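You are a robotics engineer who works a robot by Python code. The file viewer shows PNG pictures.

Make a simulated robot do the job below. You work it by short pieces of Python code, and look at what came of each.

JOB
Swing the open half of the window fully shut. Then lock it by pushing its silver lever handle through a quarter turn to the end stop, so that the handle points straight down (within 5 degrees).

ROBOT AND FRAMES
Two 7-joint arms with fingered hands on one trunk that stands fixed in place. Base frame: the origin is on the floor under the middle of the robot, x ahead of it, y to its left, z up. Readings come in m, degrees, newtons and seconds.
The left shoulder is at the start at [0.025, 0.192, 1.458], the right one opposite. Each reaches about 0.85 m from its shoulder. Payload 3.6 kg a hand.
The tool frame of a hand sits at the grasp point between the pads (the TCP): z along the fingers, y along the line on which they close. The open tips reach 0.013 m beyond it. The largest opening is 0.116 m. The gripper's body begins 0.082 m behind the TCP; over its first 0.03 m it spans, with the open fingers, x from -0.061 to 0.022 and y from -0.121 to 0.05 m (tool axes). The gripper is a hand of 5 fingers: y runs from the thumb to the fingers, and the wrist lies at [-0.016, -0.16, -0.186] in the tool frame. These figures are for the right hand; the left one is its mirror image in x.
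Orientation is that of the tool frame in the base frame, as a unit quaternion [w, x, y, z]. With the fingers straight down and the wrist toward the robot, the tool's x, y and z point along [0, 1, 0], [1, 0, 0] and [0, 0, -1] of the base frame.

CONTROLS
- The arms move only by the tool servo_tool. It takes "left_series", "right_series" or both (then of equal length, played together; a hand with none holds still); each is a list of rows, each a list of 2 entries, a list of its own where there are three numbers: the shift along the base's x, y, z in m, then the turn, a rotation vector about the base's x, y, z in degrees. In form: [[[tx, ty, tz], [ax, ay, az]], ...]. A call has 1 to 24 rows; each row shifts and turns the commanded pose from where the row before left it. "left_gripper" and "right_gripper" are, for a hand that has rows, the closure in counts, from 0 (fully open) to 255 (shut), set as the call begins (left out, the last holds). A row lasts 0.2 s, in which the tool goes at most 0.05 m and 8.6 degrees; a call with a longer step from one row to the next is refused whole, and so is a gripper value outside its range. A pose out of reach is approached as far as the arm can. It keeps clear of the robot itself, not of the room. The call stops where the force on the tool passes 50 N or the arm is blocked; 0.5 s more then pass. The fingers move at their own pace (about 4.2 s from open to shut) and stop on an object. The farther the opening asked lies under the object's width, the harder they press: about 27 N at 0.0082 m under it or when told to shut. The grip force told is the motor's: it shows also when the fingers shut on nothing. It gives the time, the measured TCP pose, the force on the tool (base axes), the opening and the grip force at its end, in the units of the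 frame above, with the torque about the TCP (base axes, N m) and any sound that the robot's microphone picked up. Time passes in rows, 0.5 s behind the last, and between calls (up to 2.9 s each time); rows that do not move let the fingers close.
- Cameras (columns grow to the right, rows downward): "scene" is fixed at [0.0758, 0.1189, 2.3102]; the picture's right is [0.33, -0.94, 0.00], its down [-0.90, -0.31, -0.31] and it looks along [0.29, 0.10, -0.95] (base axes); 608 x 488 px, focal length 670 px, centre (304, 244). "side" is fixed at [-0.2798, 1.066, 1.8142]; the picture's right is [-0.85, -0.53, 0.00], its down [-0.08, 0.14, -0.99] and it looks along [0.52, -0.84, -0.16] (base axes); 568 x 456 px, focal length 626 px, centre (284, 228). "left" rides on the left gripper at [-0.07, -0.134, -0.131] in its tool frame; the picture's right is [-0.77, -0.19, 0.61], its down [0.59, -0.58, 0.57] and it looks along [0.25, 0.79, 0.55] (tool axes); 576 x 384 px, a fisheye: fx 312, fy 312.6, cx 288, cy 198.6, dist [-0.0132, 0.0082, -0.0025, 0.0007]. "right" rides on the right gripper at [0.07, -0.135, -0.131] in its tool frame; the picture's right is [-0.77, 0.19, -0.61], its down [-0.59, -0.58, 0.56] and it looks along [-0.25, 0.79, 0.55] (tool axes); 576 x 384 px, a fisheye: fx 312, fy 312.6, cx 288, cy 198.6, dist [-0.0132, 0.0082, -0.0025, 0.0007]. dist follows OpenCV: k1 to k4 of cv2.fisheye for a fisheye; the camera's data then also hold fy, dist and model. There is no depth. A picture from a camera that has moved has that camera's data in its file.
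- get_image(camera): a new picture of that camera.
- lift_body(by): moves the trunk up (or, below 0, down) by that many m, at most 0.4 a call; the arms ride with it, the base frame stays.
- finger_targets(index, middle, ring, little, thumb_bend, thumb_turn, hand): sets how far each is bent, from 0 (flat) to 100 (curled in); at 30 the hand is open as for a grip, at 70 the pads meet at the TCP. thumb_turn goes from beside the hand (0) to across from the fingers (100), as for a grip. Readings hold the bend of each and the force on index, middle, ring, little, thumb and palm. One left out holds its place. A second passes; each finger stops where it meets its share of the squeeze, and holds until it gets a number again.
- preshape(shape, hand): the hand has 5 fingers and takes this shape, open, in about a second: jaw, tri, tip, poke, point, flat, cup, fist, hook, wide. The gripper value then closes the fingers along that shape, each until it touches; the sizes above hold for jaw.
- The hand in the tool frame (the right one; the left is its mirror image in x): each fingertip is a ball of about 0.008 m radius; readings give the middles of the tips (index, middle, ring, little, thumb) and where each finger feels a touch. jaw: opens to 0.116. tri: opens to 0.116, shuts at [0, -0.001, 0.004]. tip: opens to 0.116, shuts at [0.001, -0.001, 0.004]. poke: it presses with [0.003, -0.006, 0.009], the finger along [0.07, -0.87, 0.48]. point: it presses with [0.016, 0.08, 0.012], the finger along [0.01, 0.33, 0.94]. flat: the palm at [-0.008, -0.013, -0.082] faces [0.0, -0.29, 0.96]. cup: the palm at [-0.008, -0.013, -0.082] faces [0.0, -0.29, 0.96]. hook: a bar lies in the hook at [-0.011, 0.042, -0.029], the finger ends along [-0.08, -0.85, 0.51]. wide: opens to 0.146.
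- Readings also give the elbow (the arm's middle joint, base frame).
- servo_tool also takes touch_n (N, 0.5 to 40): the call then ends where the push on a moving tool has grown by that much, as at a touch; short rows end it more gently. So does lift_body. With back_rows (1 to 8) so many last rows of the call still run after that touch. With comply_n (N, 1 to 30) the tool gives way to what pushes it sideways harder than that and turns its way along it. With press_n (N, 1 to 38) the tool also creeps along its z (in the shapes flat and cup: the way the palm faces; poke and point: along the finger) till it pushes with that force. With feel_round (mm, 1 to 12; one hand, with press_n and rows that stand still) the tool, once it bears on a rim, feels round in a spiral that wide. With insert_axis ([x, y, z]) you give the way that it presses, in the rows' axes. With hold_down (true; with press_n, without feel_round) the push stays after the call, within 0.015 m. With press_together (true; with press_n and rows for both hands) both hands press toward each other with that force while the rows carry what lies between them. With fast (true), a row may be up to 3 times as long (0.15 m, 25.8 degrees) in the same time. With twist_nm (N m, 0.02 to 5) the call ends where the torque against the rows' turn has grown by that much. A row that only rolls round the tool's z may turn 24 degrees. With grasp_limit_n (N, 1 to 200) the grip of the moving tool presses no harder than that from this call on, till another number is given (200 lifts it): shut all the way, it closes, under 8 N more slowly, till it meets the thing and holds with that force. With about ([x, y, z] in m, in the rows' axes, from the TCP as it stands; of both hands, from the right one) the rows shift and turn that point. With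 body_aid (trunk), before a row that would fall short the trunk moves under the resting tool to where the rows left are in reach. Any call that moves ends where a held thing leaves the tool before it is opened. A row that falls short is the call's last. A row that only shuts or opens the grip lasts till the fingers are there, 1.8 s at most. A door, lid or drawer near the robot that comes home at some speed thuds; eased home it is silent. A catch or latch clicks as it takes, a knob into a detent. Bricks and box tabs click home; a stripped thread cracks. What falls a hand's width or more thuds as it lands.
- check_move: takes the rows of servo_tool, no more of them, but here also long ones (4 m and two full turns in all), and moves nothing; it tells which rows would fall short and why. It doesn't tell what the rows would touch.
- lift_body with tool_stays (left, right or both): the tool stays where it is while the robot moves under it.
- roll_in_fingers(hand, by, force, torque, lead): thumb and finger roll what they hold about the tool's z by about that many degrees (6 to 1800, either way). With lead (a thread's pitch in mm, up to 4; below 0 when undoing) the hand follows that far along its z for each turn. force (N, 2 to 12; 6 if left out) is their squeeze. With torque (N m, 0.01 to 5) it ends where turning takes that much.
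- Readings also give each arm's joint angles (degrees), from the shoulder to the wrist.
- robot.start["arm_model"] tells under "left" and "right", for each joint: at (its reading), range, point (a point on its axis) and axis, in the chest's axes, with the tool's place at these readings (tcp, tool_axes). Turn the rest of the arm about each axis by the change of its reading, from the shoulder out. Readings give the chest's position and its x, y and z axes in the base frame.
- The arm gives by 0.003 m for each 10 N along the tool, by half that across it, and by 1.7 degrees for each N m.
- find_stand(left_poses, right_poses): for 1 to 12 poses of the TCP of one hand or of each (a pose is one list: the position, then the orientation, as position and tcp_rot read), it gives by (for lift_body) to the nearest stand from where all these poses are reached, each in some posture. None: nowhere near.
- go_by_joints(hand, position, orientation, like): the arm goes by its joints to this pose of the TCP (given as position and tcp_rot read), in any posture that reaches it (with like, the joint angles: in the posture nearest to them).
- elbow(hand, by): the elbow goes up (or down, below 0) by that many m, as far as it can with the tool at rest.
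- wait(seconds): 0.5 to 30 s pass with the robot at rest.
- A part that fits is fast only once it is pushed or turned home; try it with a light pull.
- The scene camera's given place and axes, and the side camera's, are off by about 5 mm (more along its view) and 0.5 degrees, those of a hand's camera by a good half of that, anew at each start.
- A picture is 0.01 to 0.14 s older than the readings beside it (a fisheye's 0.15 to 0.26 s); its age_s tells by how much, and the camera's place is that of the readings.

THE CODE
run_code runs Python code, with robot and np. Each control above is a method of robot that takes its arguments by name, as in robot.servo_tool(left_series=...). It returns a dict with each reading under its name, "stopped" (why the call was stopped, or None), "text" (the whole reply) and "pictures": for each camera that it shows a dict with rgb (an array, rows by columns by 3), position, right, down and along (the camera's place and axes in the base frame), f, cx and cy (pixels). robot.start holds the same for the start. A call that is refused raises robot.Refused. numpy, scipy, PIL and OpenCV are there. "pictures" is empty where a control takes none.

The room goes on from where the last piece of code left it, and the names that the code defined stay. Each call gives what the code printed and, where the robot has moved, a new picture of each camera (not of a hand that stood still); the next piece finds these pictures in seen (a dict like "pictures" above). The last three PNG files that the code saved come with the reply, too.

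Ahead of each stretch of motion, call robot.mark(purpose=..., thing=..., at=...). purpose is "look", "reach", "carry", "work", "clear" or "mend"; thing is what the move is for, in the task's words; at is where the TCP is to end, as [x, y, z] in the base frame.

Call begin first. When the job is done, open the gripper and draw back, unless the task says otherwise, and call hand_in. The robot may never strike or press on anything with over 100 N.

Request:
begin()

```text
The code runs in /workdir/runs/start0.
time_s: 0.0
left_position: [0.3345, 0.3692, 1.7322]
left_tcp_rot: [0.0, 0.707, 0.707, 0.0]
left_wrist_force: [0.0, 0.2, 0.9]
left_moment: [-0.01, 0.0, 0.02]
left_finger_gap: 0.1161
left_grasp_force: 0.0
left_shape: jaw
left_bend: [30.0, 30.0, 30.0, 30.0, 30.0, 98.0]
left_finger forces: [0.0, 0.0, 0.0, 0.1, 0.0, 0.0]
left_fingertips: [[-0.0092, 0.0658, 0.0051], [0.0107, 0.0659, 0.0048], [0.0281, 0.0664, -0.0008], [0.0436, 0.0661, -0.0201], [0.0, -0.067, 0.0042]]
left_joint angles: [12.4, 131.3, 39.1, 71.1, 119.6, -96.1, 11.1]
left_elbow: [0.0166, 0.413, 1.6758]
right_position: [0.3649, 0.0224, 1.7125]
right_tcp_rot: [-0.001, 0.707, 0.707, 0.0]
right_wrist_force: [0.1, -0.2, -0.2]
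right_moment: [-0.01, 0.0, 0.01]
right_finger_gap: 0.116
right_grasp_force: 0.0
right_shape: jaw
right_bend: [30.0, 30.0, 30.0, 30.0, 30.0, 98.0]
right_finger forces: [0.0, 0.0, 0.0, 0.0, 0.0, 0.1]
right_fingertips: [[0.009, 0.0651, 0.0051], [-0.0106, 0.0656, 0.0043], [-0.0281, 0.0652, -0.0001], [-0.044, 0.0655, -0.0193], [0.0002, -0.0671, 0.0038]]
right_joint angles: [136.1, 44.2, -53.2, 85.4, 90.3, -115.2, 71.9]
right_elbow: [0.2264, -0.2319, 1.7367]
trunk travel left (down, up): [-0.65, 0.113]
chest position: [0.0018, 0.0008, 1.4564]
chest axes: [[1.0, 0.0004, -0.0034], [-0.0004, 1.0, -0.0003], [0.0034, 0.0003, 1.0]]
at 0 s; pictures: scene, right, left, side
```

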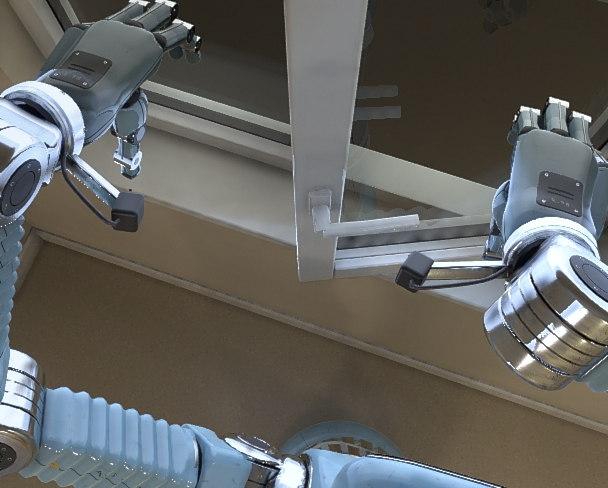

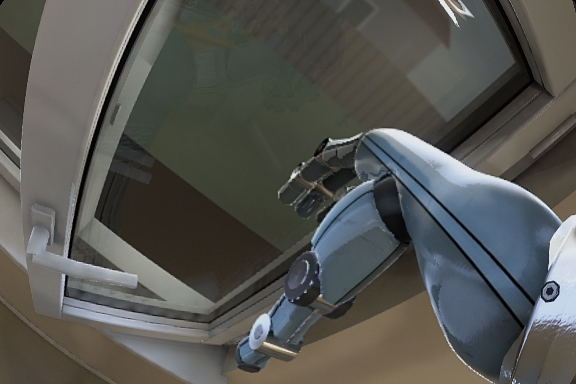

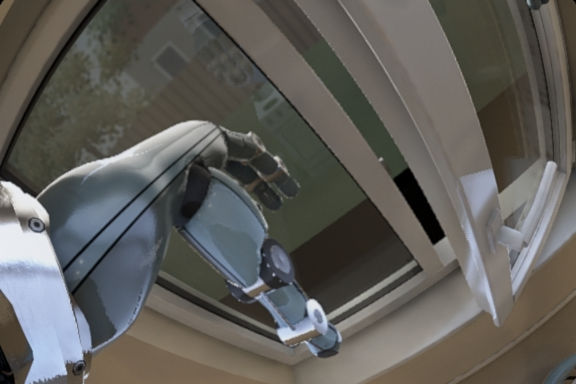

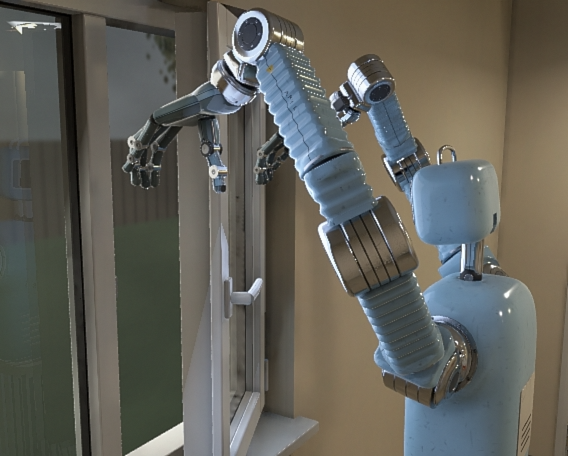

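```python
from PIL import Image
import json
S=robot.start
print([k for k in S.keys()])
for k,p in S['pictures'].items():
    print(k,{a:(np.round(b,4).tolist() if not isinstance(b,str) else b) for a,b in p.items() if a!='rgb'})
print(S['arm_model'])
def save(p,name,box=None,s=2):
    im=Image.fromarray(np.asarray(p['rgb']).astype(np.uint8))
    if box: im=im.crop(box)
    im=im.resize((int(im.width*s),int(im.height*s)),Image.LANCZOS)
    im.save(name)
P0=S['pictures']
save(P0['scene'],'a.png',s=2.5);save(P0['side'],'b.png',s=2.5);save(P0['right'],'c.png',s=2.5)
```

```text
['stopped', 'text', 'time_s', 'left_position', 'left_tcp_rot', 'left_wrist_force', 'left_moment', 'left_finger_gap', 'left_grasp_force', 'left_shape', 'left_bend', 'left_finger forces', 'left_fingertips', 'left_joint angles', 'left_elbow', 'right_position', 'right_tcp_rot', 'right_wrist_force', 'right_moment', 'right_finger_gap', 'right_grasp_force', 'right_shape', 'right_bend', 'right_finger forces', 'right_fingertips', 'right_joint angles', 'right_elbow', 'trunk travel left (down, up)', 'chest position', 'chest axes', 'pictures', 'arm_model']
scene {'position': [0.0758, 0.1189, 2.3102], 'right': [0.3272, -0.945, 0.0], 'down': [-0.899, -0.3113, -0.3082], 'along': [0.2912, 0.1008, -0.9513], 'f': 670.4, 'cx': 304.0, 'cy': 244.0, 'age_s': 0.039}
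right {'position': [0.2307, 0.091, 1.8445], 'right': [0.1868, -0.7699, 0.6103], 'down': [-0.576, -0.589, -0.5667], 'along': [0.7958, -0.2457, -0.5535], 'f': 312.0, 'cx': 288.0, 'cy': 198.6, 'fy': 312.6, 'dist': [-0.0132, 0.0082, -0.0025, 0.0007], 'model': 'fisheye', 'age_s': 0.195}
left {'position': [0.2017, 0.2988, 1.8646], 'right': [-0.1881, -0.7691, -0.6109], 'down': [-0.5768, 0.5899, -0.5651], 'along': [0.795, 0.246, -0.5545], 'f': 312.0, 'cx': 288.0, 'cy': 198.6, 'fy': 312.6, 'dist': [-0.0132, 0.0082, -0.0025, 0.0007], 'model': 'fisheye', 'age_s': 0.208}
side {'position': [-0.2798, 1.066, 1.8142], 'right': [-0.8473, -0.5311, 0.0], 'down': [-0.0848, 0.1352, -0.9872], 'along': [0.5243, -0.8365, -0.1596], 'f': 626.4, 'cx': 284.0, 'cy': 228.0, 'age_s': 0.039}
{'left': {'at': [12.37, 131.28, 39.09, 71.06, 119.6, -96.05, 11.11], 'range': [[-66.0, 170.0], [-23.0, 147.0], [-147.0, 147.0], [2.0, 144.0], [-164.0, 164.0], [-115.0, 115.0], [-172.0, 172.0]], 'point': [[0.0198, 0.1242, 0.0002], [0.0241, 0.1921, 0.0006], [0.0159, 0.2627, 0.0615], [0.0153, 0.4139, 0.2218], [0.0596, 0.4214, 0.3074], [0.1716, 0.3839, 0.4636], [0.2126, 0.3839, 0.4269]], 'axis': [[0.0, -0.9553, -0.2958], [0.9767, -0.0634, 0.2048], [0.0876, -0.7541, -0.6509], [0.7678, 0.4674, -0.4383], [-0.572, 0.1916, -0.7976], [-0.1281, -0.9813, -0.1439], [-0.7454, -0.0004, 0.6666]], 'slides': [False, False, False, False, False, False, False], 'tcp': [0.3323, 0.3678, 0.2778], 'tool_axes': [[-0.0003, 1.0, 0.0003], [1.0, 0.0003, 0.0034], [0.0034, 0.0003, -1.0]]}, 'right': {'at': [136.08, 44.23, -53.22, 85.44, 90.3, -115.16, 71.93], 'range': [[-66.0, 170.0], [-23.0, 147.0], [-147.0, 147.0], [2.0, 144.0], [-164.0, 164.0], [-115.0, 115.0], [-172.0, 172.0]], 'point': [[0.0198, -0.125, 0.0001], [0.0337, -0.1828, 0.0331], [0.0916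, -0.2057, 0.1031], [0.2213, -0.2335, 0.279], [0.2277, -0.1635, 0.3453], [0.2024, 0.0048, 0.4422], [0.2434, 0.0049, 0.4055]], 'axis': [[0.0, -0.9554, 0.2953], [0.7204, -0.2048, -0.6626], [0.6177, -0.2449, 0.7473], [-0.7658, -0.4034, 0.5008], [-0.1291, 0.8594, 0.4948], [0.6339, -0.3122, 0.7076], [0.7451, 0.0012, -0.667]], 'slides': [False, False, False, False, False, False, False], 'tcp': [0.3631, 0.0214, 0.2564], 'tool_axes': [[0.0005, 1.0, 0.0023], [1.0, -0.0005, 0.0029], [0.0029, 0.0023, -1.0]]}}
at 0 s; pictures: a.png, b.png, c.png
```

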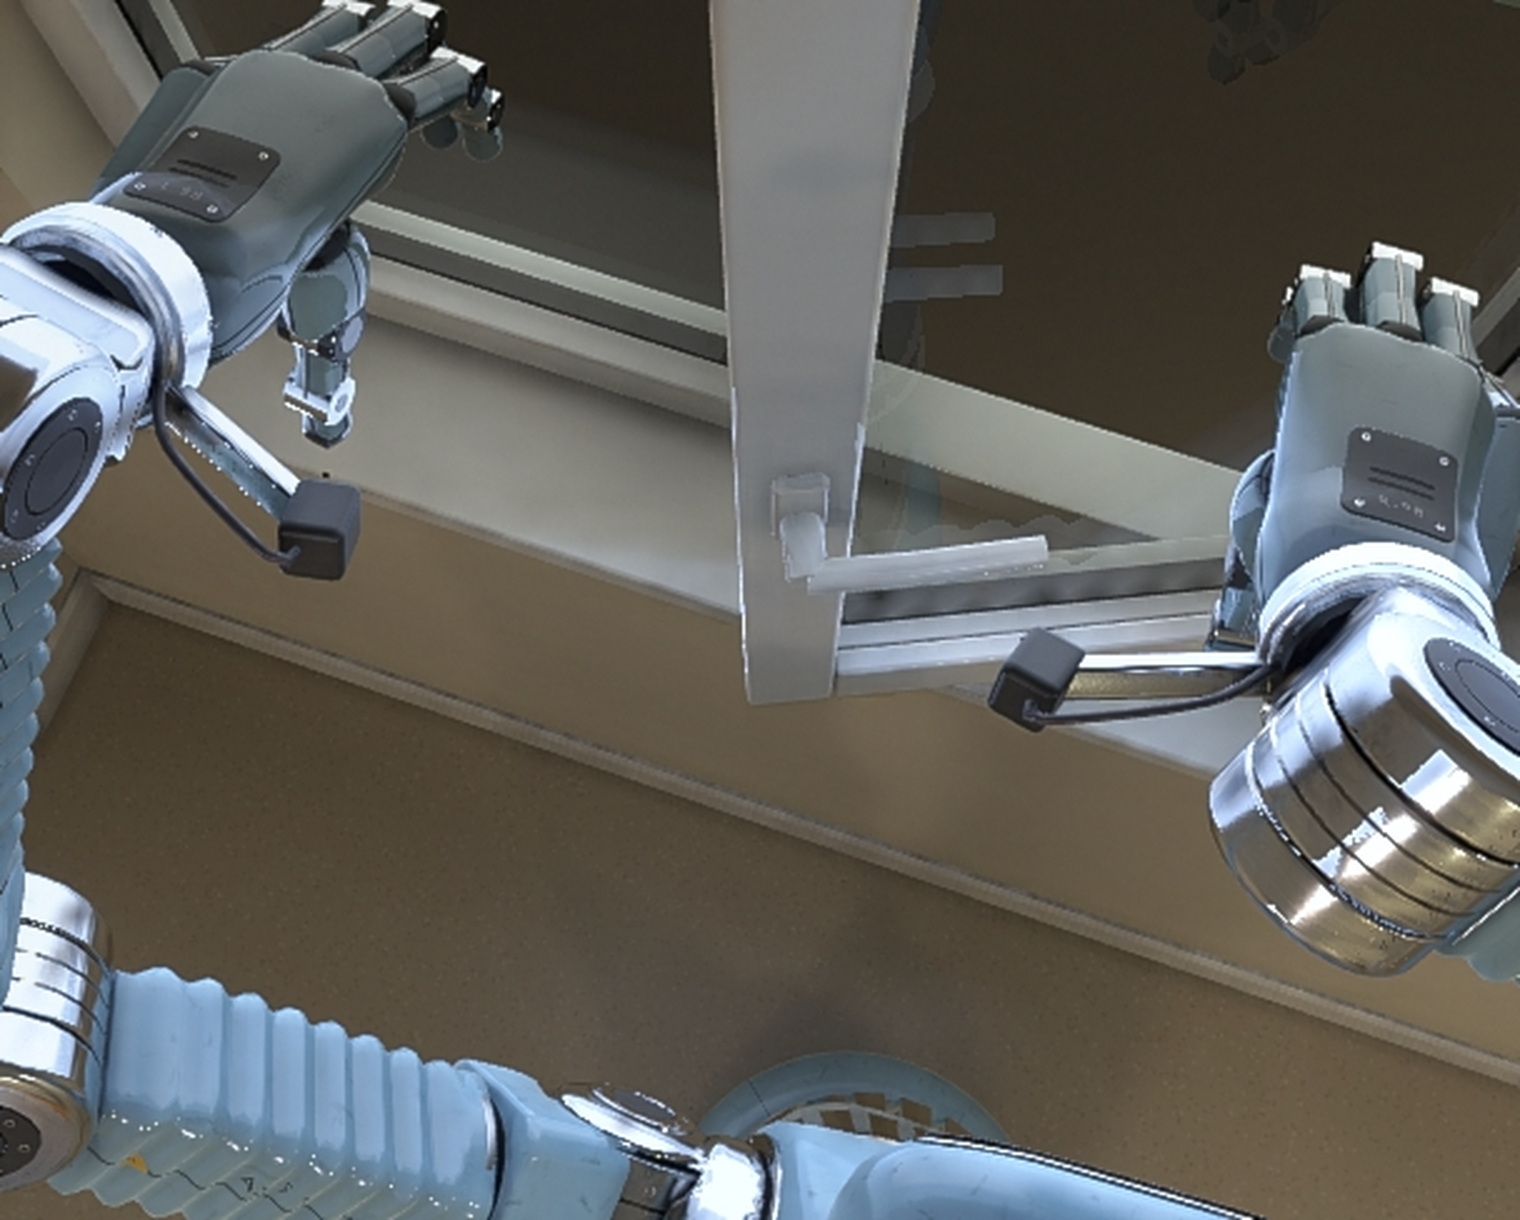

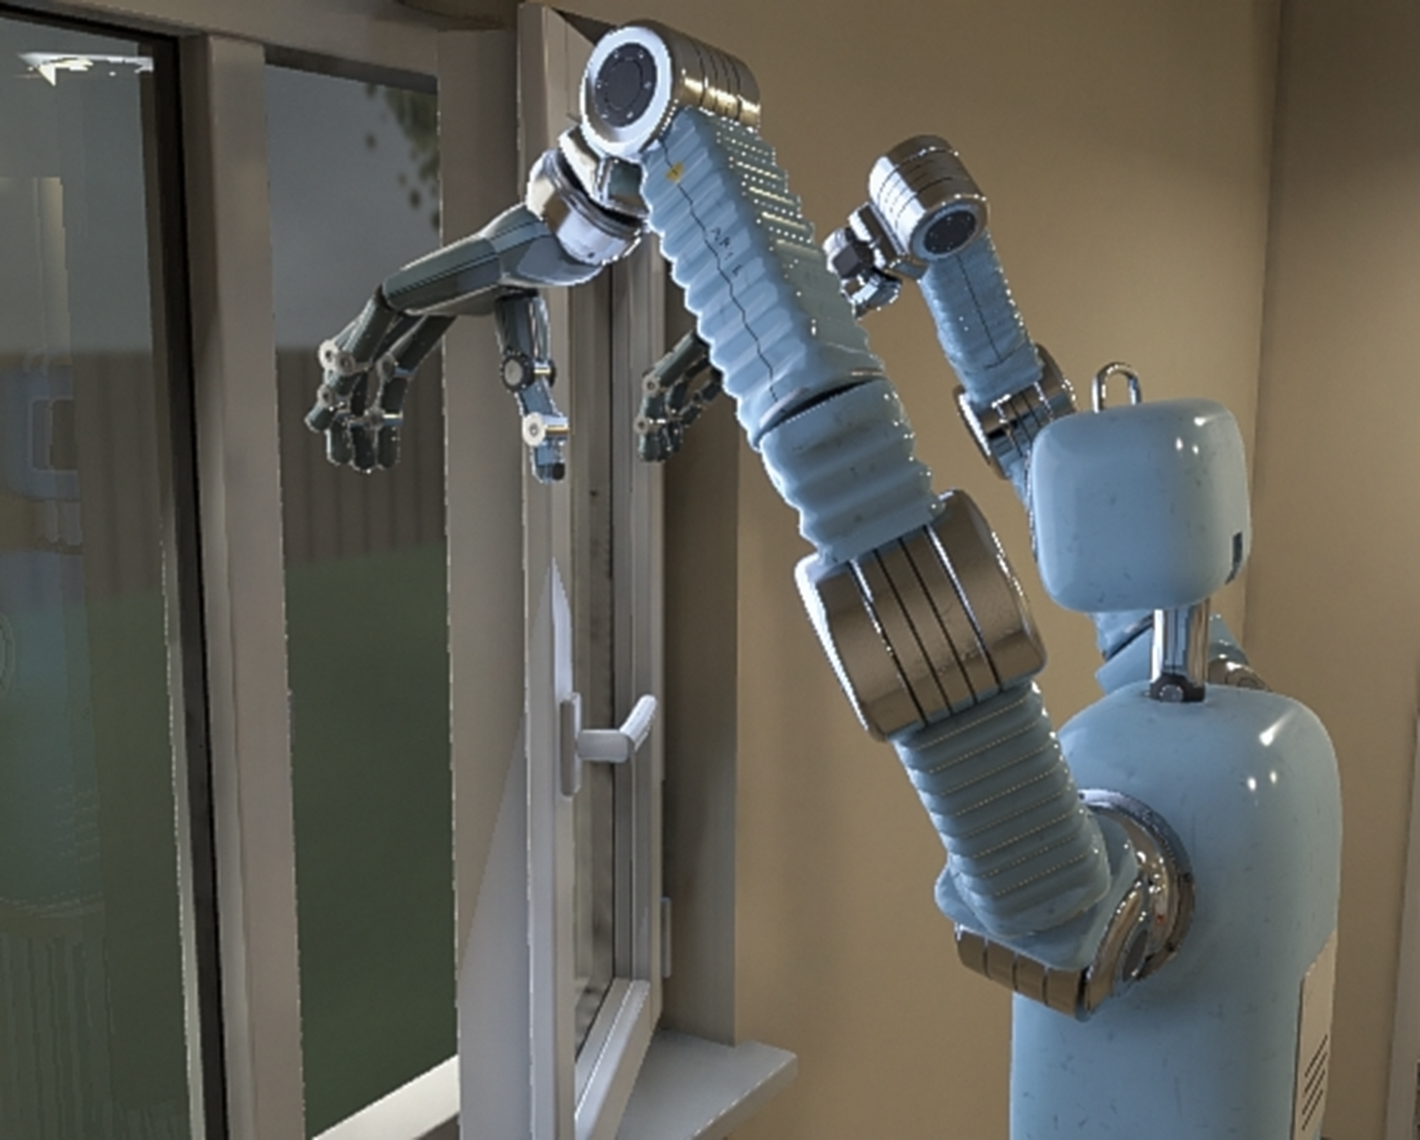

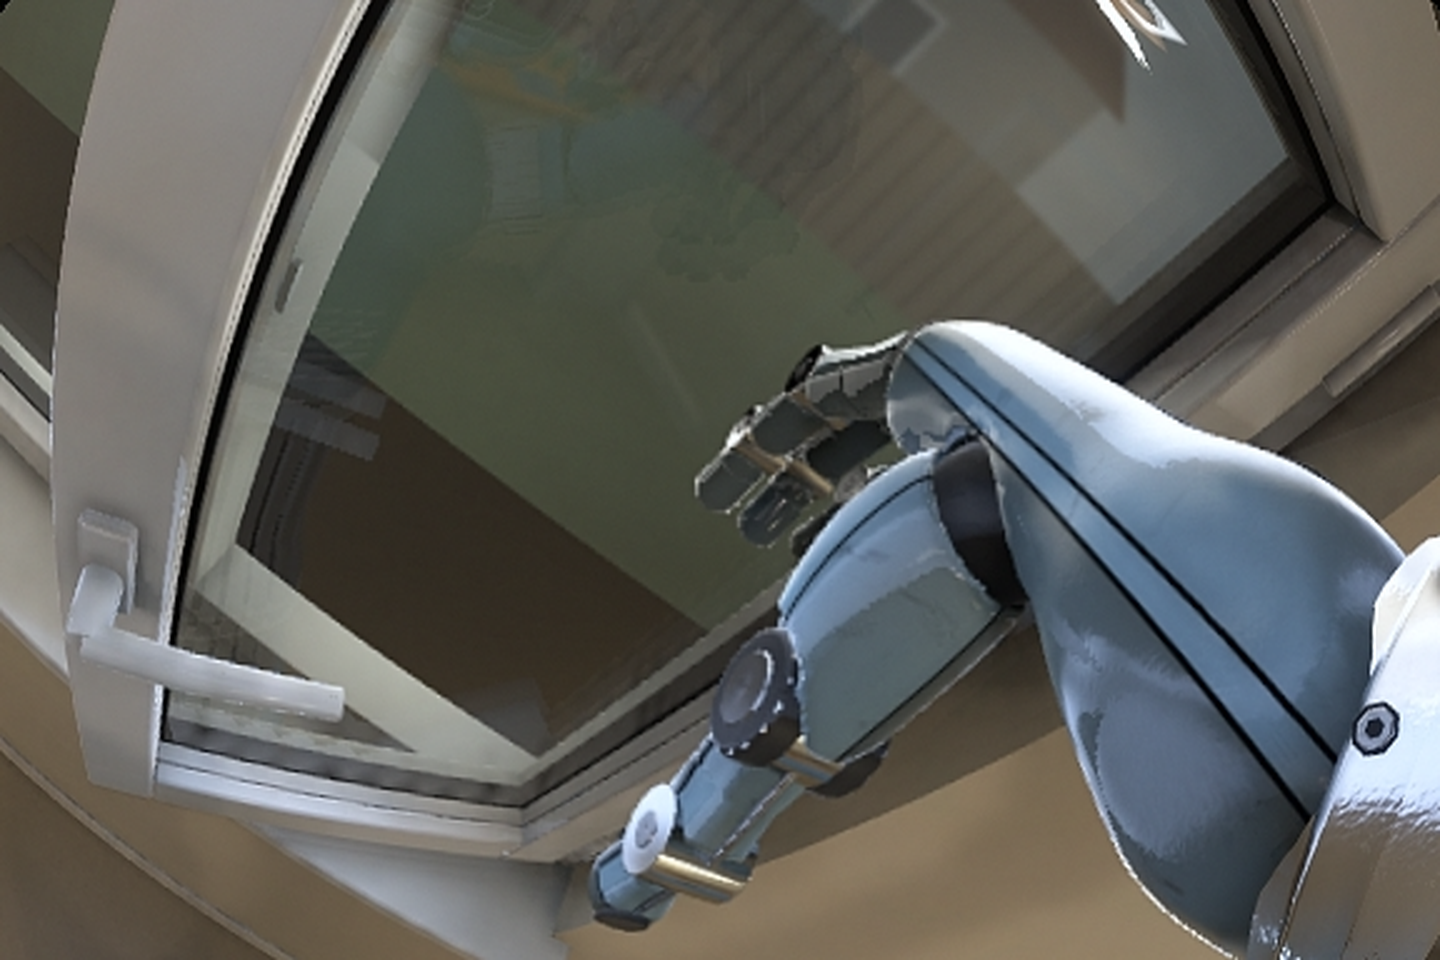

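```python
import cv2
from PIL import ImageDraw
from scipy.spatial.transform import Rotation as R
def ray(p,u,v):
    if p.get('model')=='fisheye':
        K=np.array([[p['f'],0,p['cx']],[0,p['fy'],p['cy']],[0,0,1.]])
        x,y=cv2.fisheye.undistortPoints(np.array([[[u,v]]],float),K,np.array(p['dist'],float))[0,0]
    else:
        x=(u-p['cx'])/p['f'];y=(v-p['cy'])/p['f']
    d=x*np.array(p['right'])+y*np.array(p['down'])+np.array(p['along'])
    return np.array(p['position']),d/np.linalg.norm(d)
def proj(p,X):
    d=np.array(X,float)-np.array(p['position'])
    x,y,z=d@np.array(p['right']),d@np.array(p['down']),d@np.array(p['along'])
    if p.get('model')=='fisheye':
        r=np.hypot(x,y);t=np.arctan2(r,z);k=p['dist']
        td=t*(1+k[0]*t**2+k[1]*t**4+k[2]*t**6+k[3]*t**8)
        return np.array([p['cx']+p['f']*td*x/r,p['cy']+p['fy']*td*y/r])
    return np.array([p['cx']+p['f']*x/z,p['cy']+p['f']*y/z])
def tri(obs):
    A=np.zeros((3,3));b=np.zeros(3)
    for p,u,v in obs:
        o,d=ray(p,u,v);M=np.eye(3)-np.outer(d,d);A+=M;b+=M@o
    X=np.linalg.solve(A,b)
    return X,[np.round(proj(p,X)-[u,v],1).tolist() for p,u,v in obs]
def zoom(p,box,s,step=10,pts=None):
    im=Image.fromarray(np.asarray(p['rgb']).astype(np.uint8)).crop(box)
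    im=im.resize((int(im.width*s),int(im.height*s)),Image.BICUBIC)
    d=ImageDraw.Draw(im)
    for u in range((box[0]//step+1)*step,box[2],step):
        x=(u-box[0])*s;d.line([(x,0),(x,8)],fill='yellow');d.text((x+2,8),str(u),fill='yellow')
    for v in range((box[1]//step+1)*step,box[3],step):
        y=(v-box[1])*s;d.line([(0,y),(8,y)],fill='yellow');d.text((10,y-4),str(v),fill='yellow')
    for X in (pts if pts is not None else []):
        u,v=proj(p,X);x=(u-box[0])*s;y=(v-box[1])*s
        d.ellipse([x-2,y-2,x+2,y+2],fill='red')
    return im
def cat(ims,name):
    W=sum(i.width for i in ims);H=max(i.height for i in ims)
    o=Image.new('RGB',(W,H));x=0
    for i in ims:o.paste(i,(x,0));x+=i.width
    o.save(name)
zoom(P0['scene'],(280,170,440,300),8).save('a.png')
cat([zoom(P0['side'],(200,250,290,340),8),zoom(P0['left'],(470,150,576,340),5)],'b.png')
zoom(P0['right'],(10,190,170,330),8).save('c.png')
```

```text
at 0 s; pictures: a.png, b.png, c.png
```

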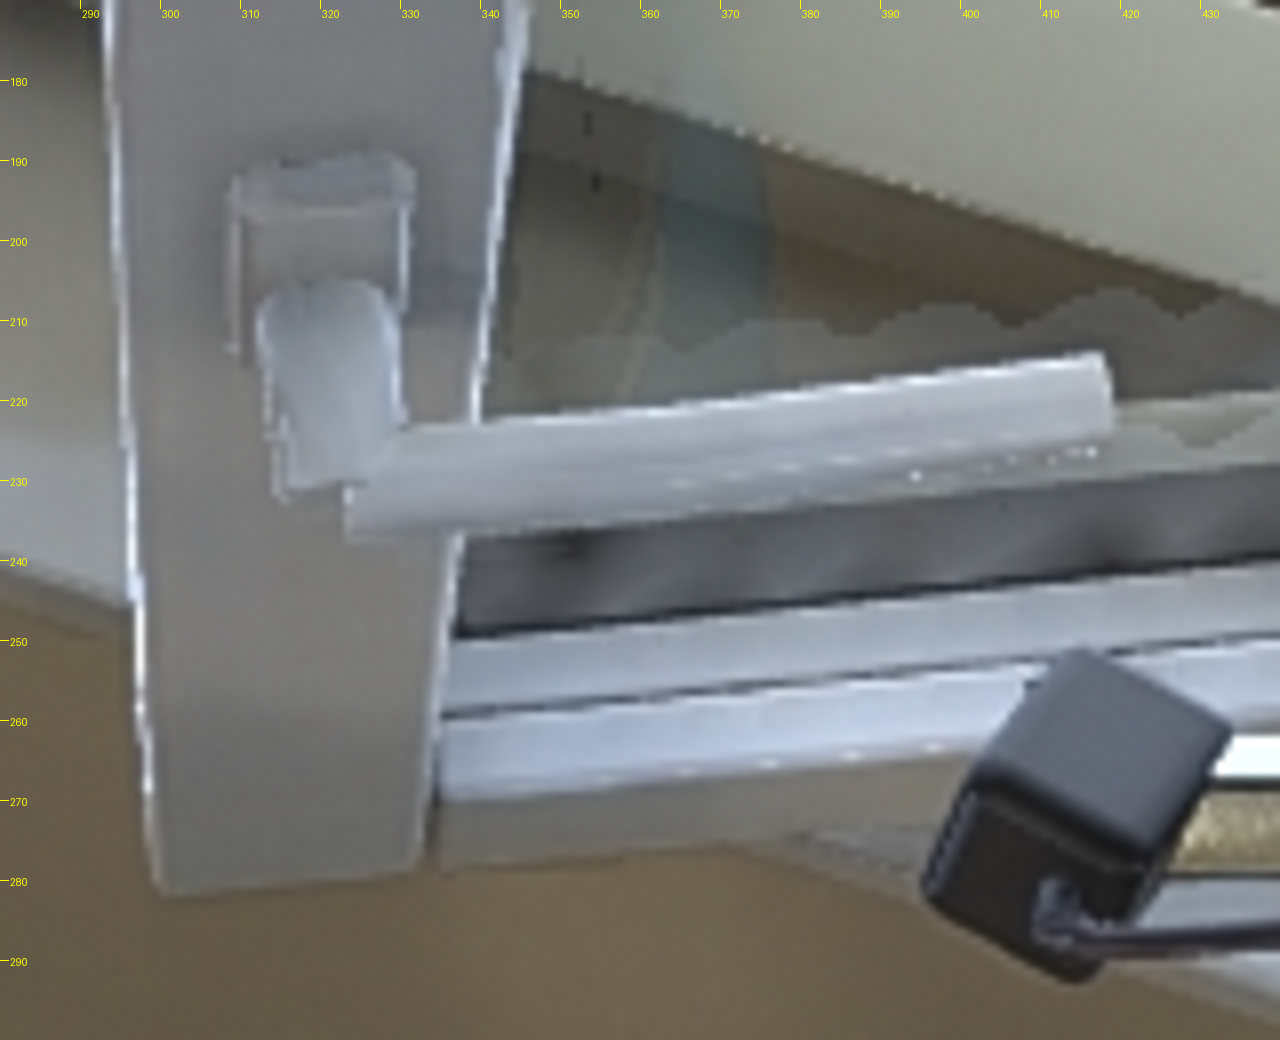

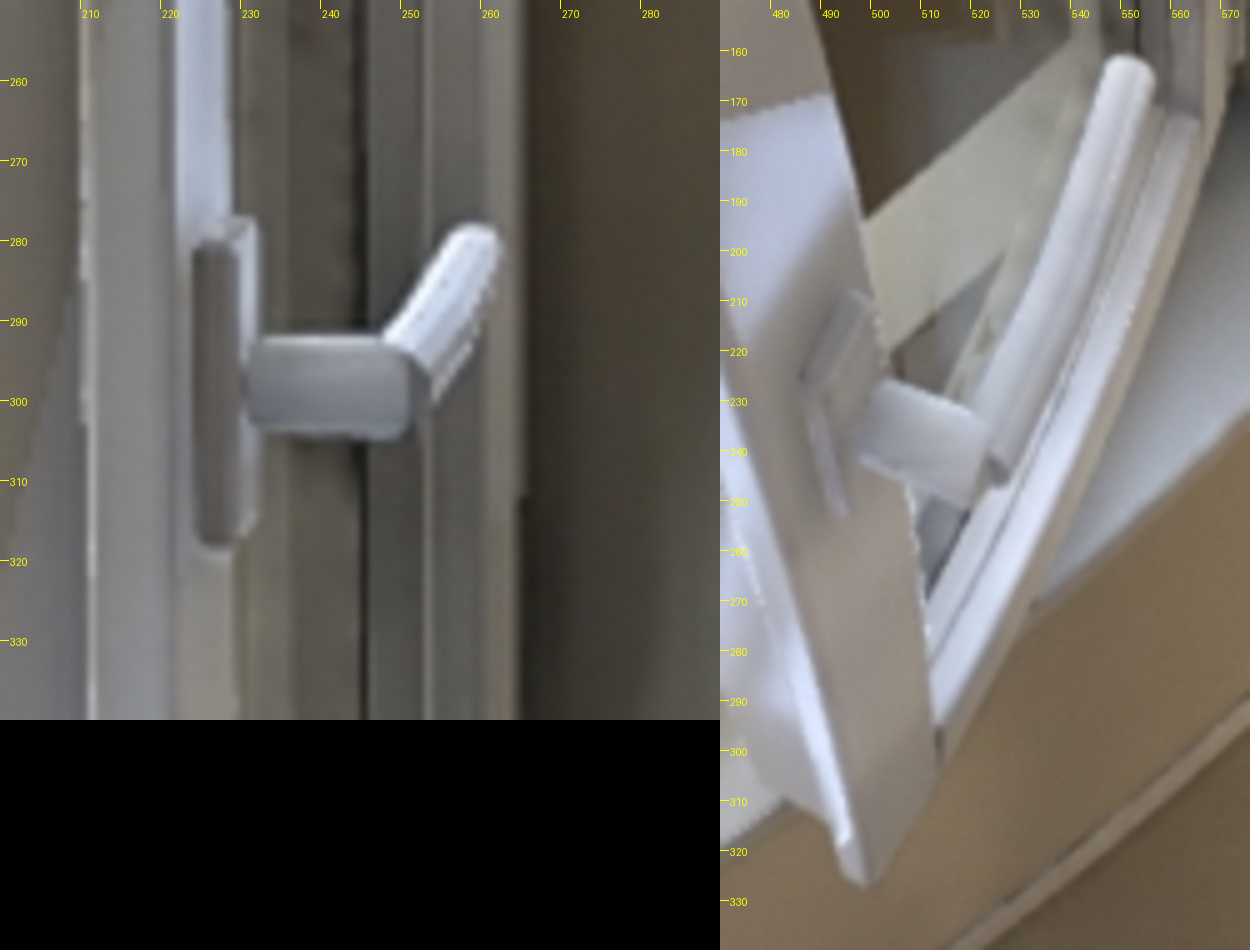

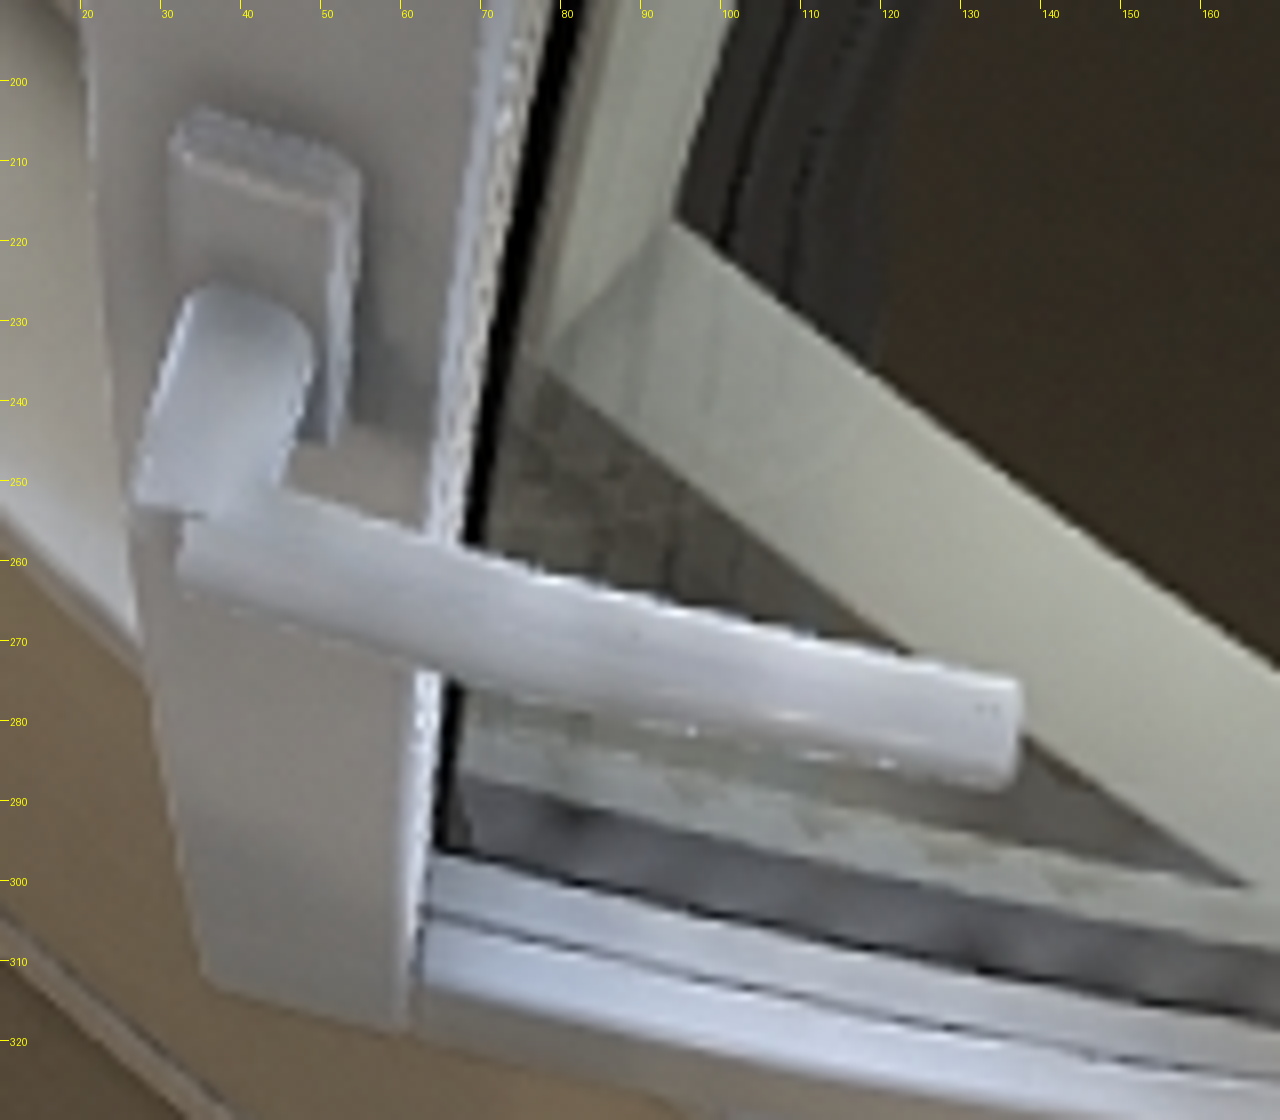

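```python
sc,sd,rc,lc=P0['scene'],P0['side'],P0['right'],P0['left']
np.set_printoptions(precision=4,suppress=True)
print('tip',tri([(sc,418.5,220.5),(sd,258.5,283),(rc,137,281.5),(lc,551.5,165)]))
print('root',tri([(sc,323,231),(sd,249.5,298),(rc,34,256),(lc,523,241)]))
print('neck base',tri([(sc,320.5,209),(sd,231.5,298),(rc,41,233),(lc,500,233)]))
print('plate top',tri([(sc,320,195.5),(sd,231,278.5),(rc,42,212.5),(lc,494,218)]))
print('stile bot left',tri([(sc,299.5,282),(rc,35.5,313),(lc,499,327)]))
print('stile bot right',tri([(sc,333,279),(rc,61,319),(lc,514,303)]))
zoom(P0['right'],(150,260,330,384),7).save('a.png')
zoom(P0['side'],(160,320,340,456),7).save('b.png')
zoom(P0['right'],(440,20,576,200),6).save('c.png')
```

```text
tip (array([0.3968, 0.0833, 1.5136]), [[-4.9, -1.8], [-0.8, -0.5], [5.4, 2.3], [1.8, 1.7]])
root (array([0.3417, 0.1916, 1.5188]), [[-4.4, -1.2], [-0.8, -1.5], [5.8, 2.3], [1.9, 3.3]])
neck base (array([0.3699, 0.205 , 1.517 ]), [[-4.8, -1.9], [-0.2, -1.1], [5.6, 1.0], [2.8, 3.1]])
plate top (array([0.3717, 0.207 , 1.5531]), [[-4.8, -0.9], [-1.5, -1.4], [5.2, 1.7], [3.7, 2.4]])
stile bot left (array([0.3667, 0.236 , 1.1371]), [[-4.1, -2.8], [2.4, 0.3], [2.6, 0.9]])
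stile bot right (array([0.3898, 0.1804, 1.1464]), [[-4.2, -3.1], [2.6, 1.1], [2.1, 0.8]])
at 0 s; pictures: a.png, b.png, c.png
```

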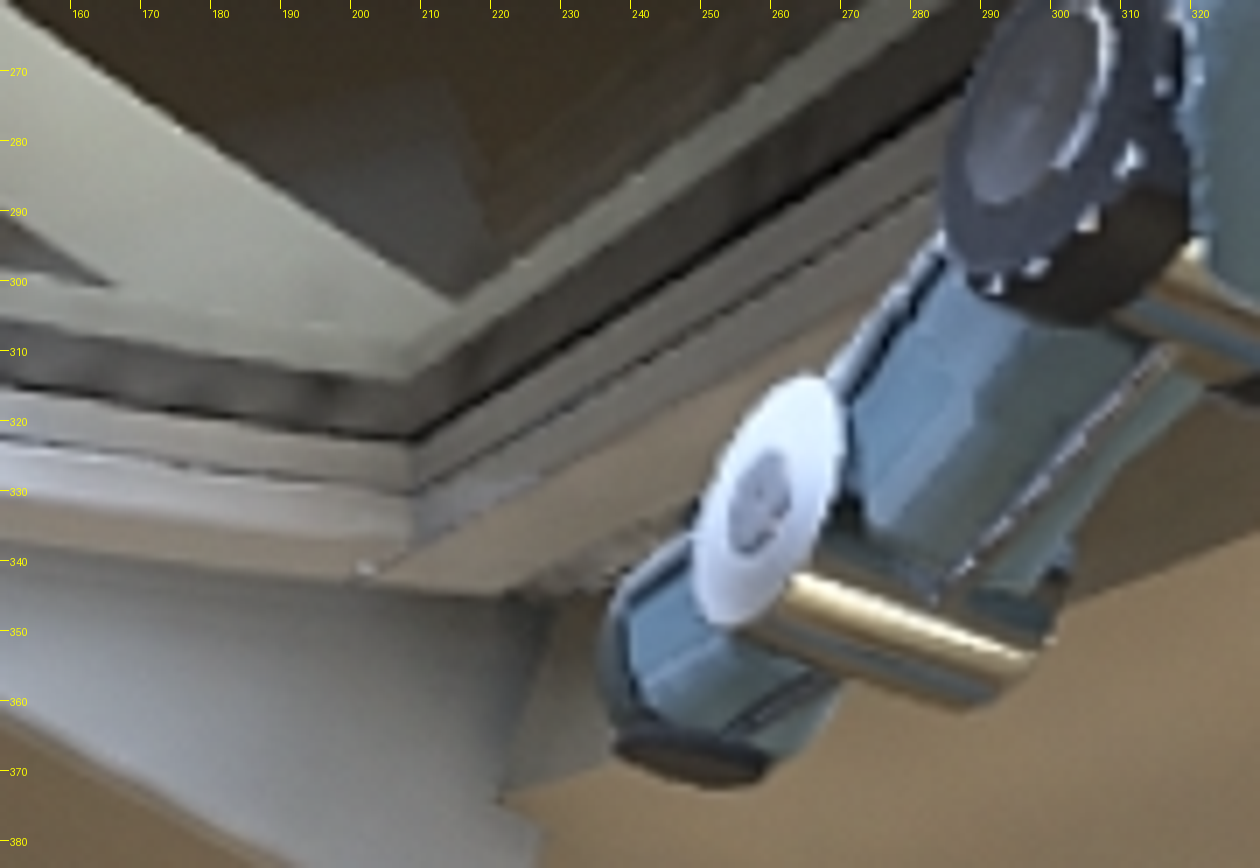

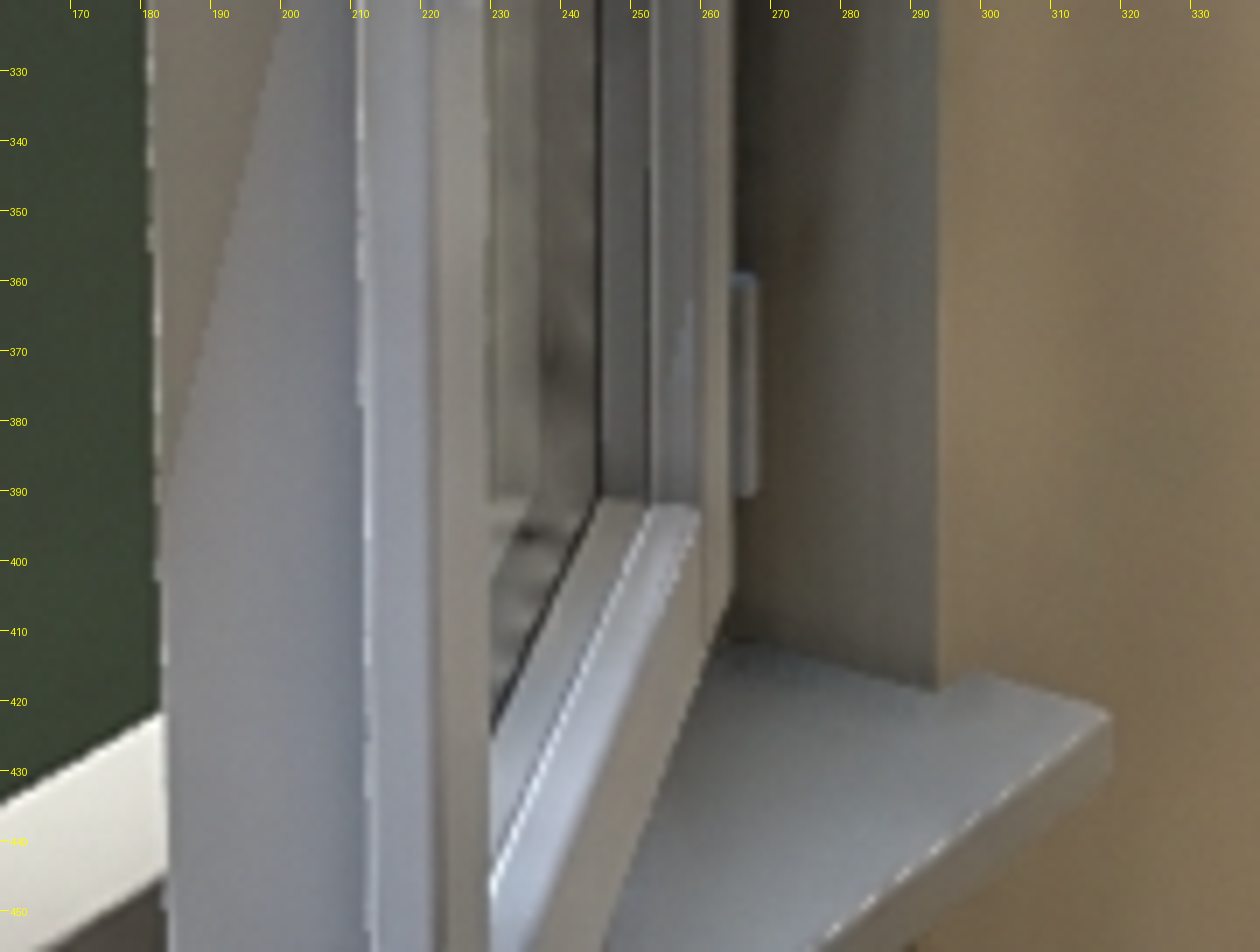

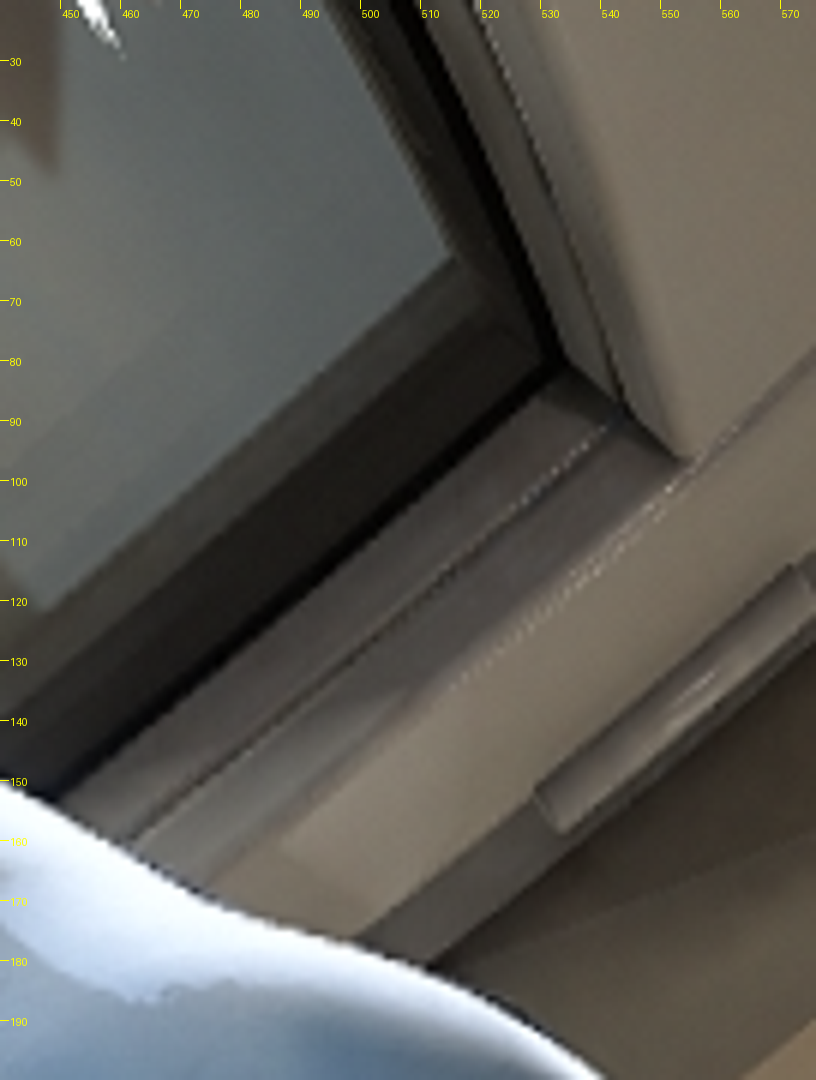

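```python
print('glass corner',tri([(sd,245.5,391),(rc,209,322.5)]))
print('inner corner',tri([(sd,259.5,393),(rc,209,337.5)]))
print('sash bot corner',tri([(sd,264.5,405),(rc,221,345)]))
print('hinge bottom',tri([(sd,265.5,390.5),(rc,226.5,344)]))
print('reveal corner',tri([(sd,294,418.5),(rc,221,374)]))
def onz(p,u,v,z):
    o,d=ray(p,u,v);return o+d*(z-o[2])/d[2]
# hinge bearing from right cam
for uv in [(531.5,155),(574,117)]:
    o,d=ray(rc,*uv);print('bearing',np.degrees(np.arctan2(d[1],d[0])))
o,d=ray(rc,226.5,344);print('bearing',np.degrees(np.arctan2(d[1],d[0])))
# wall direction
for a,b,z in [((90/2.5,575/2.5),(1520/2.5,1060/2.5),0.07),((365/2.5,203/2.5),(1235/2.5,468/2.5),1.16),((345/2.5,480/2.5),(1210/2.5,775/2.5),1.11)]:
    A=onz(sc,*a,z);B=onz(sc,*b,z);print(A,B,np.degrees(np.arctan2(*(A-B)[:2])))
# sash direction
A=onz(sc,336,270,1.19);B=onz(sc,402,263,1.19);print(A,B,np.degrees(np.arctan2(*(A-B)[:2])))
A=onz(sc,337,250,1.19);B=onz(sc,440,240,1.19);print(A,B,np.degrees(np.arctan2(*(A-B)[:2])))
# fingertips as check of calibration
def Rq(q): return R.from_quat([q[1],q[2],q[3],q[0]])
def tips(r,h): return Rq(r[h+'_tcp_rot']).apply(np.array(r[h+'_fingertips']))+np.array(r[h+'_position'])
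T=np.vstack([tips(S,'left'),tips(S,'right')])
zoom(sd,(110,120,310,210),6,pts=T).save('a.png')
zoom(sc,(80,0,240,200),6,pts=T).save('b.png')
save(lc,'c.png',s=2.5)
```

```text
glass corner (array([ 0.571 , -0.1088,  1.1779]), [[-1.2, -0.4], [-0.0, 1.3]])
inner corner (array([ 0.5381, -0.1234,  1.1744]), [[-0.7, -0.2], [-0.0, 0.7]])
sash bot corner (array([ 0.5628, -0.1806,  1.1148]), [[-0.9, -0.2], [0.0, 0.8]])
hinge bottom (array([ 0.5554, -0.1773,  1.1564]), [[-0.2, -0.1], [0.0, 0.2]])
reveal corner (array([ 0.5009, -0.2228,  1.0766]), [[-1.0, -0.2], [0.1, 0.9]])
bearing -40.088648792438505
bearing -40.0083328747851
bearing -39.49228830792938
[0.5006 1.269  0.07  ] [ 0.5052 -0.7722  0.07  ] -0.12830490873980538
[0.6432 0.6427 1.16  ] [ 0.6478 -0.056   1.16  ] -0.3732570518258041
[0.4381 0.5834 1.11  ] [ 0.431  -0.1055  1.11  ] 0.5835121351879474
[0.3921 0.1696 1.19  ] [0.4417 0.065  1.19  ] -25.371159944869717
[0.4272 0.1794 1.19  ] [0.504  0.0138 1.19  ] -24.8995775842709
at 0 s; pictures: a.png, b.png, c.png
```

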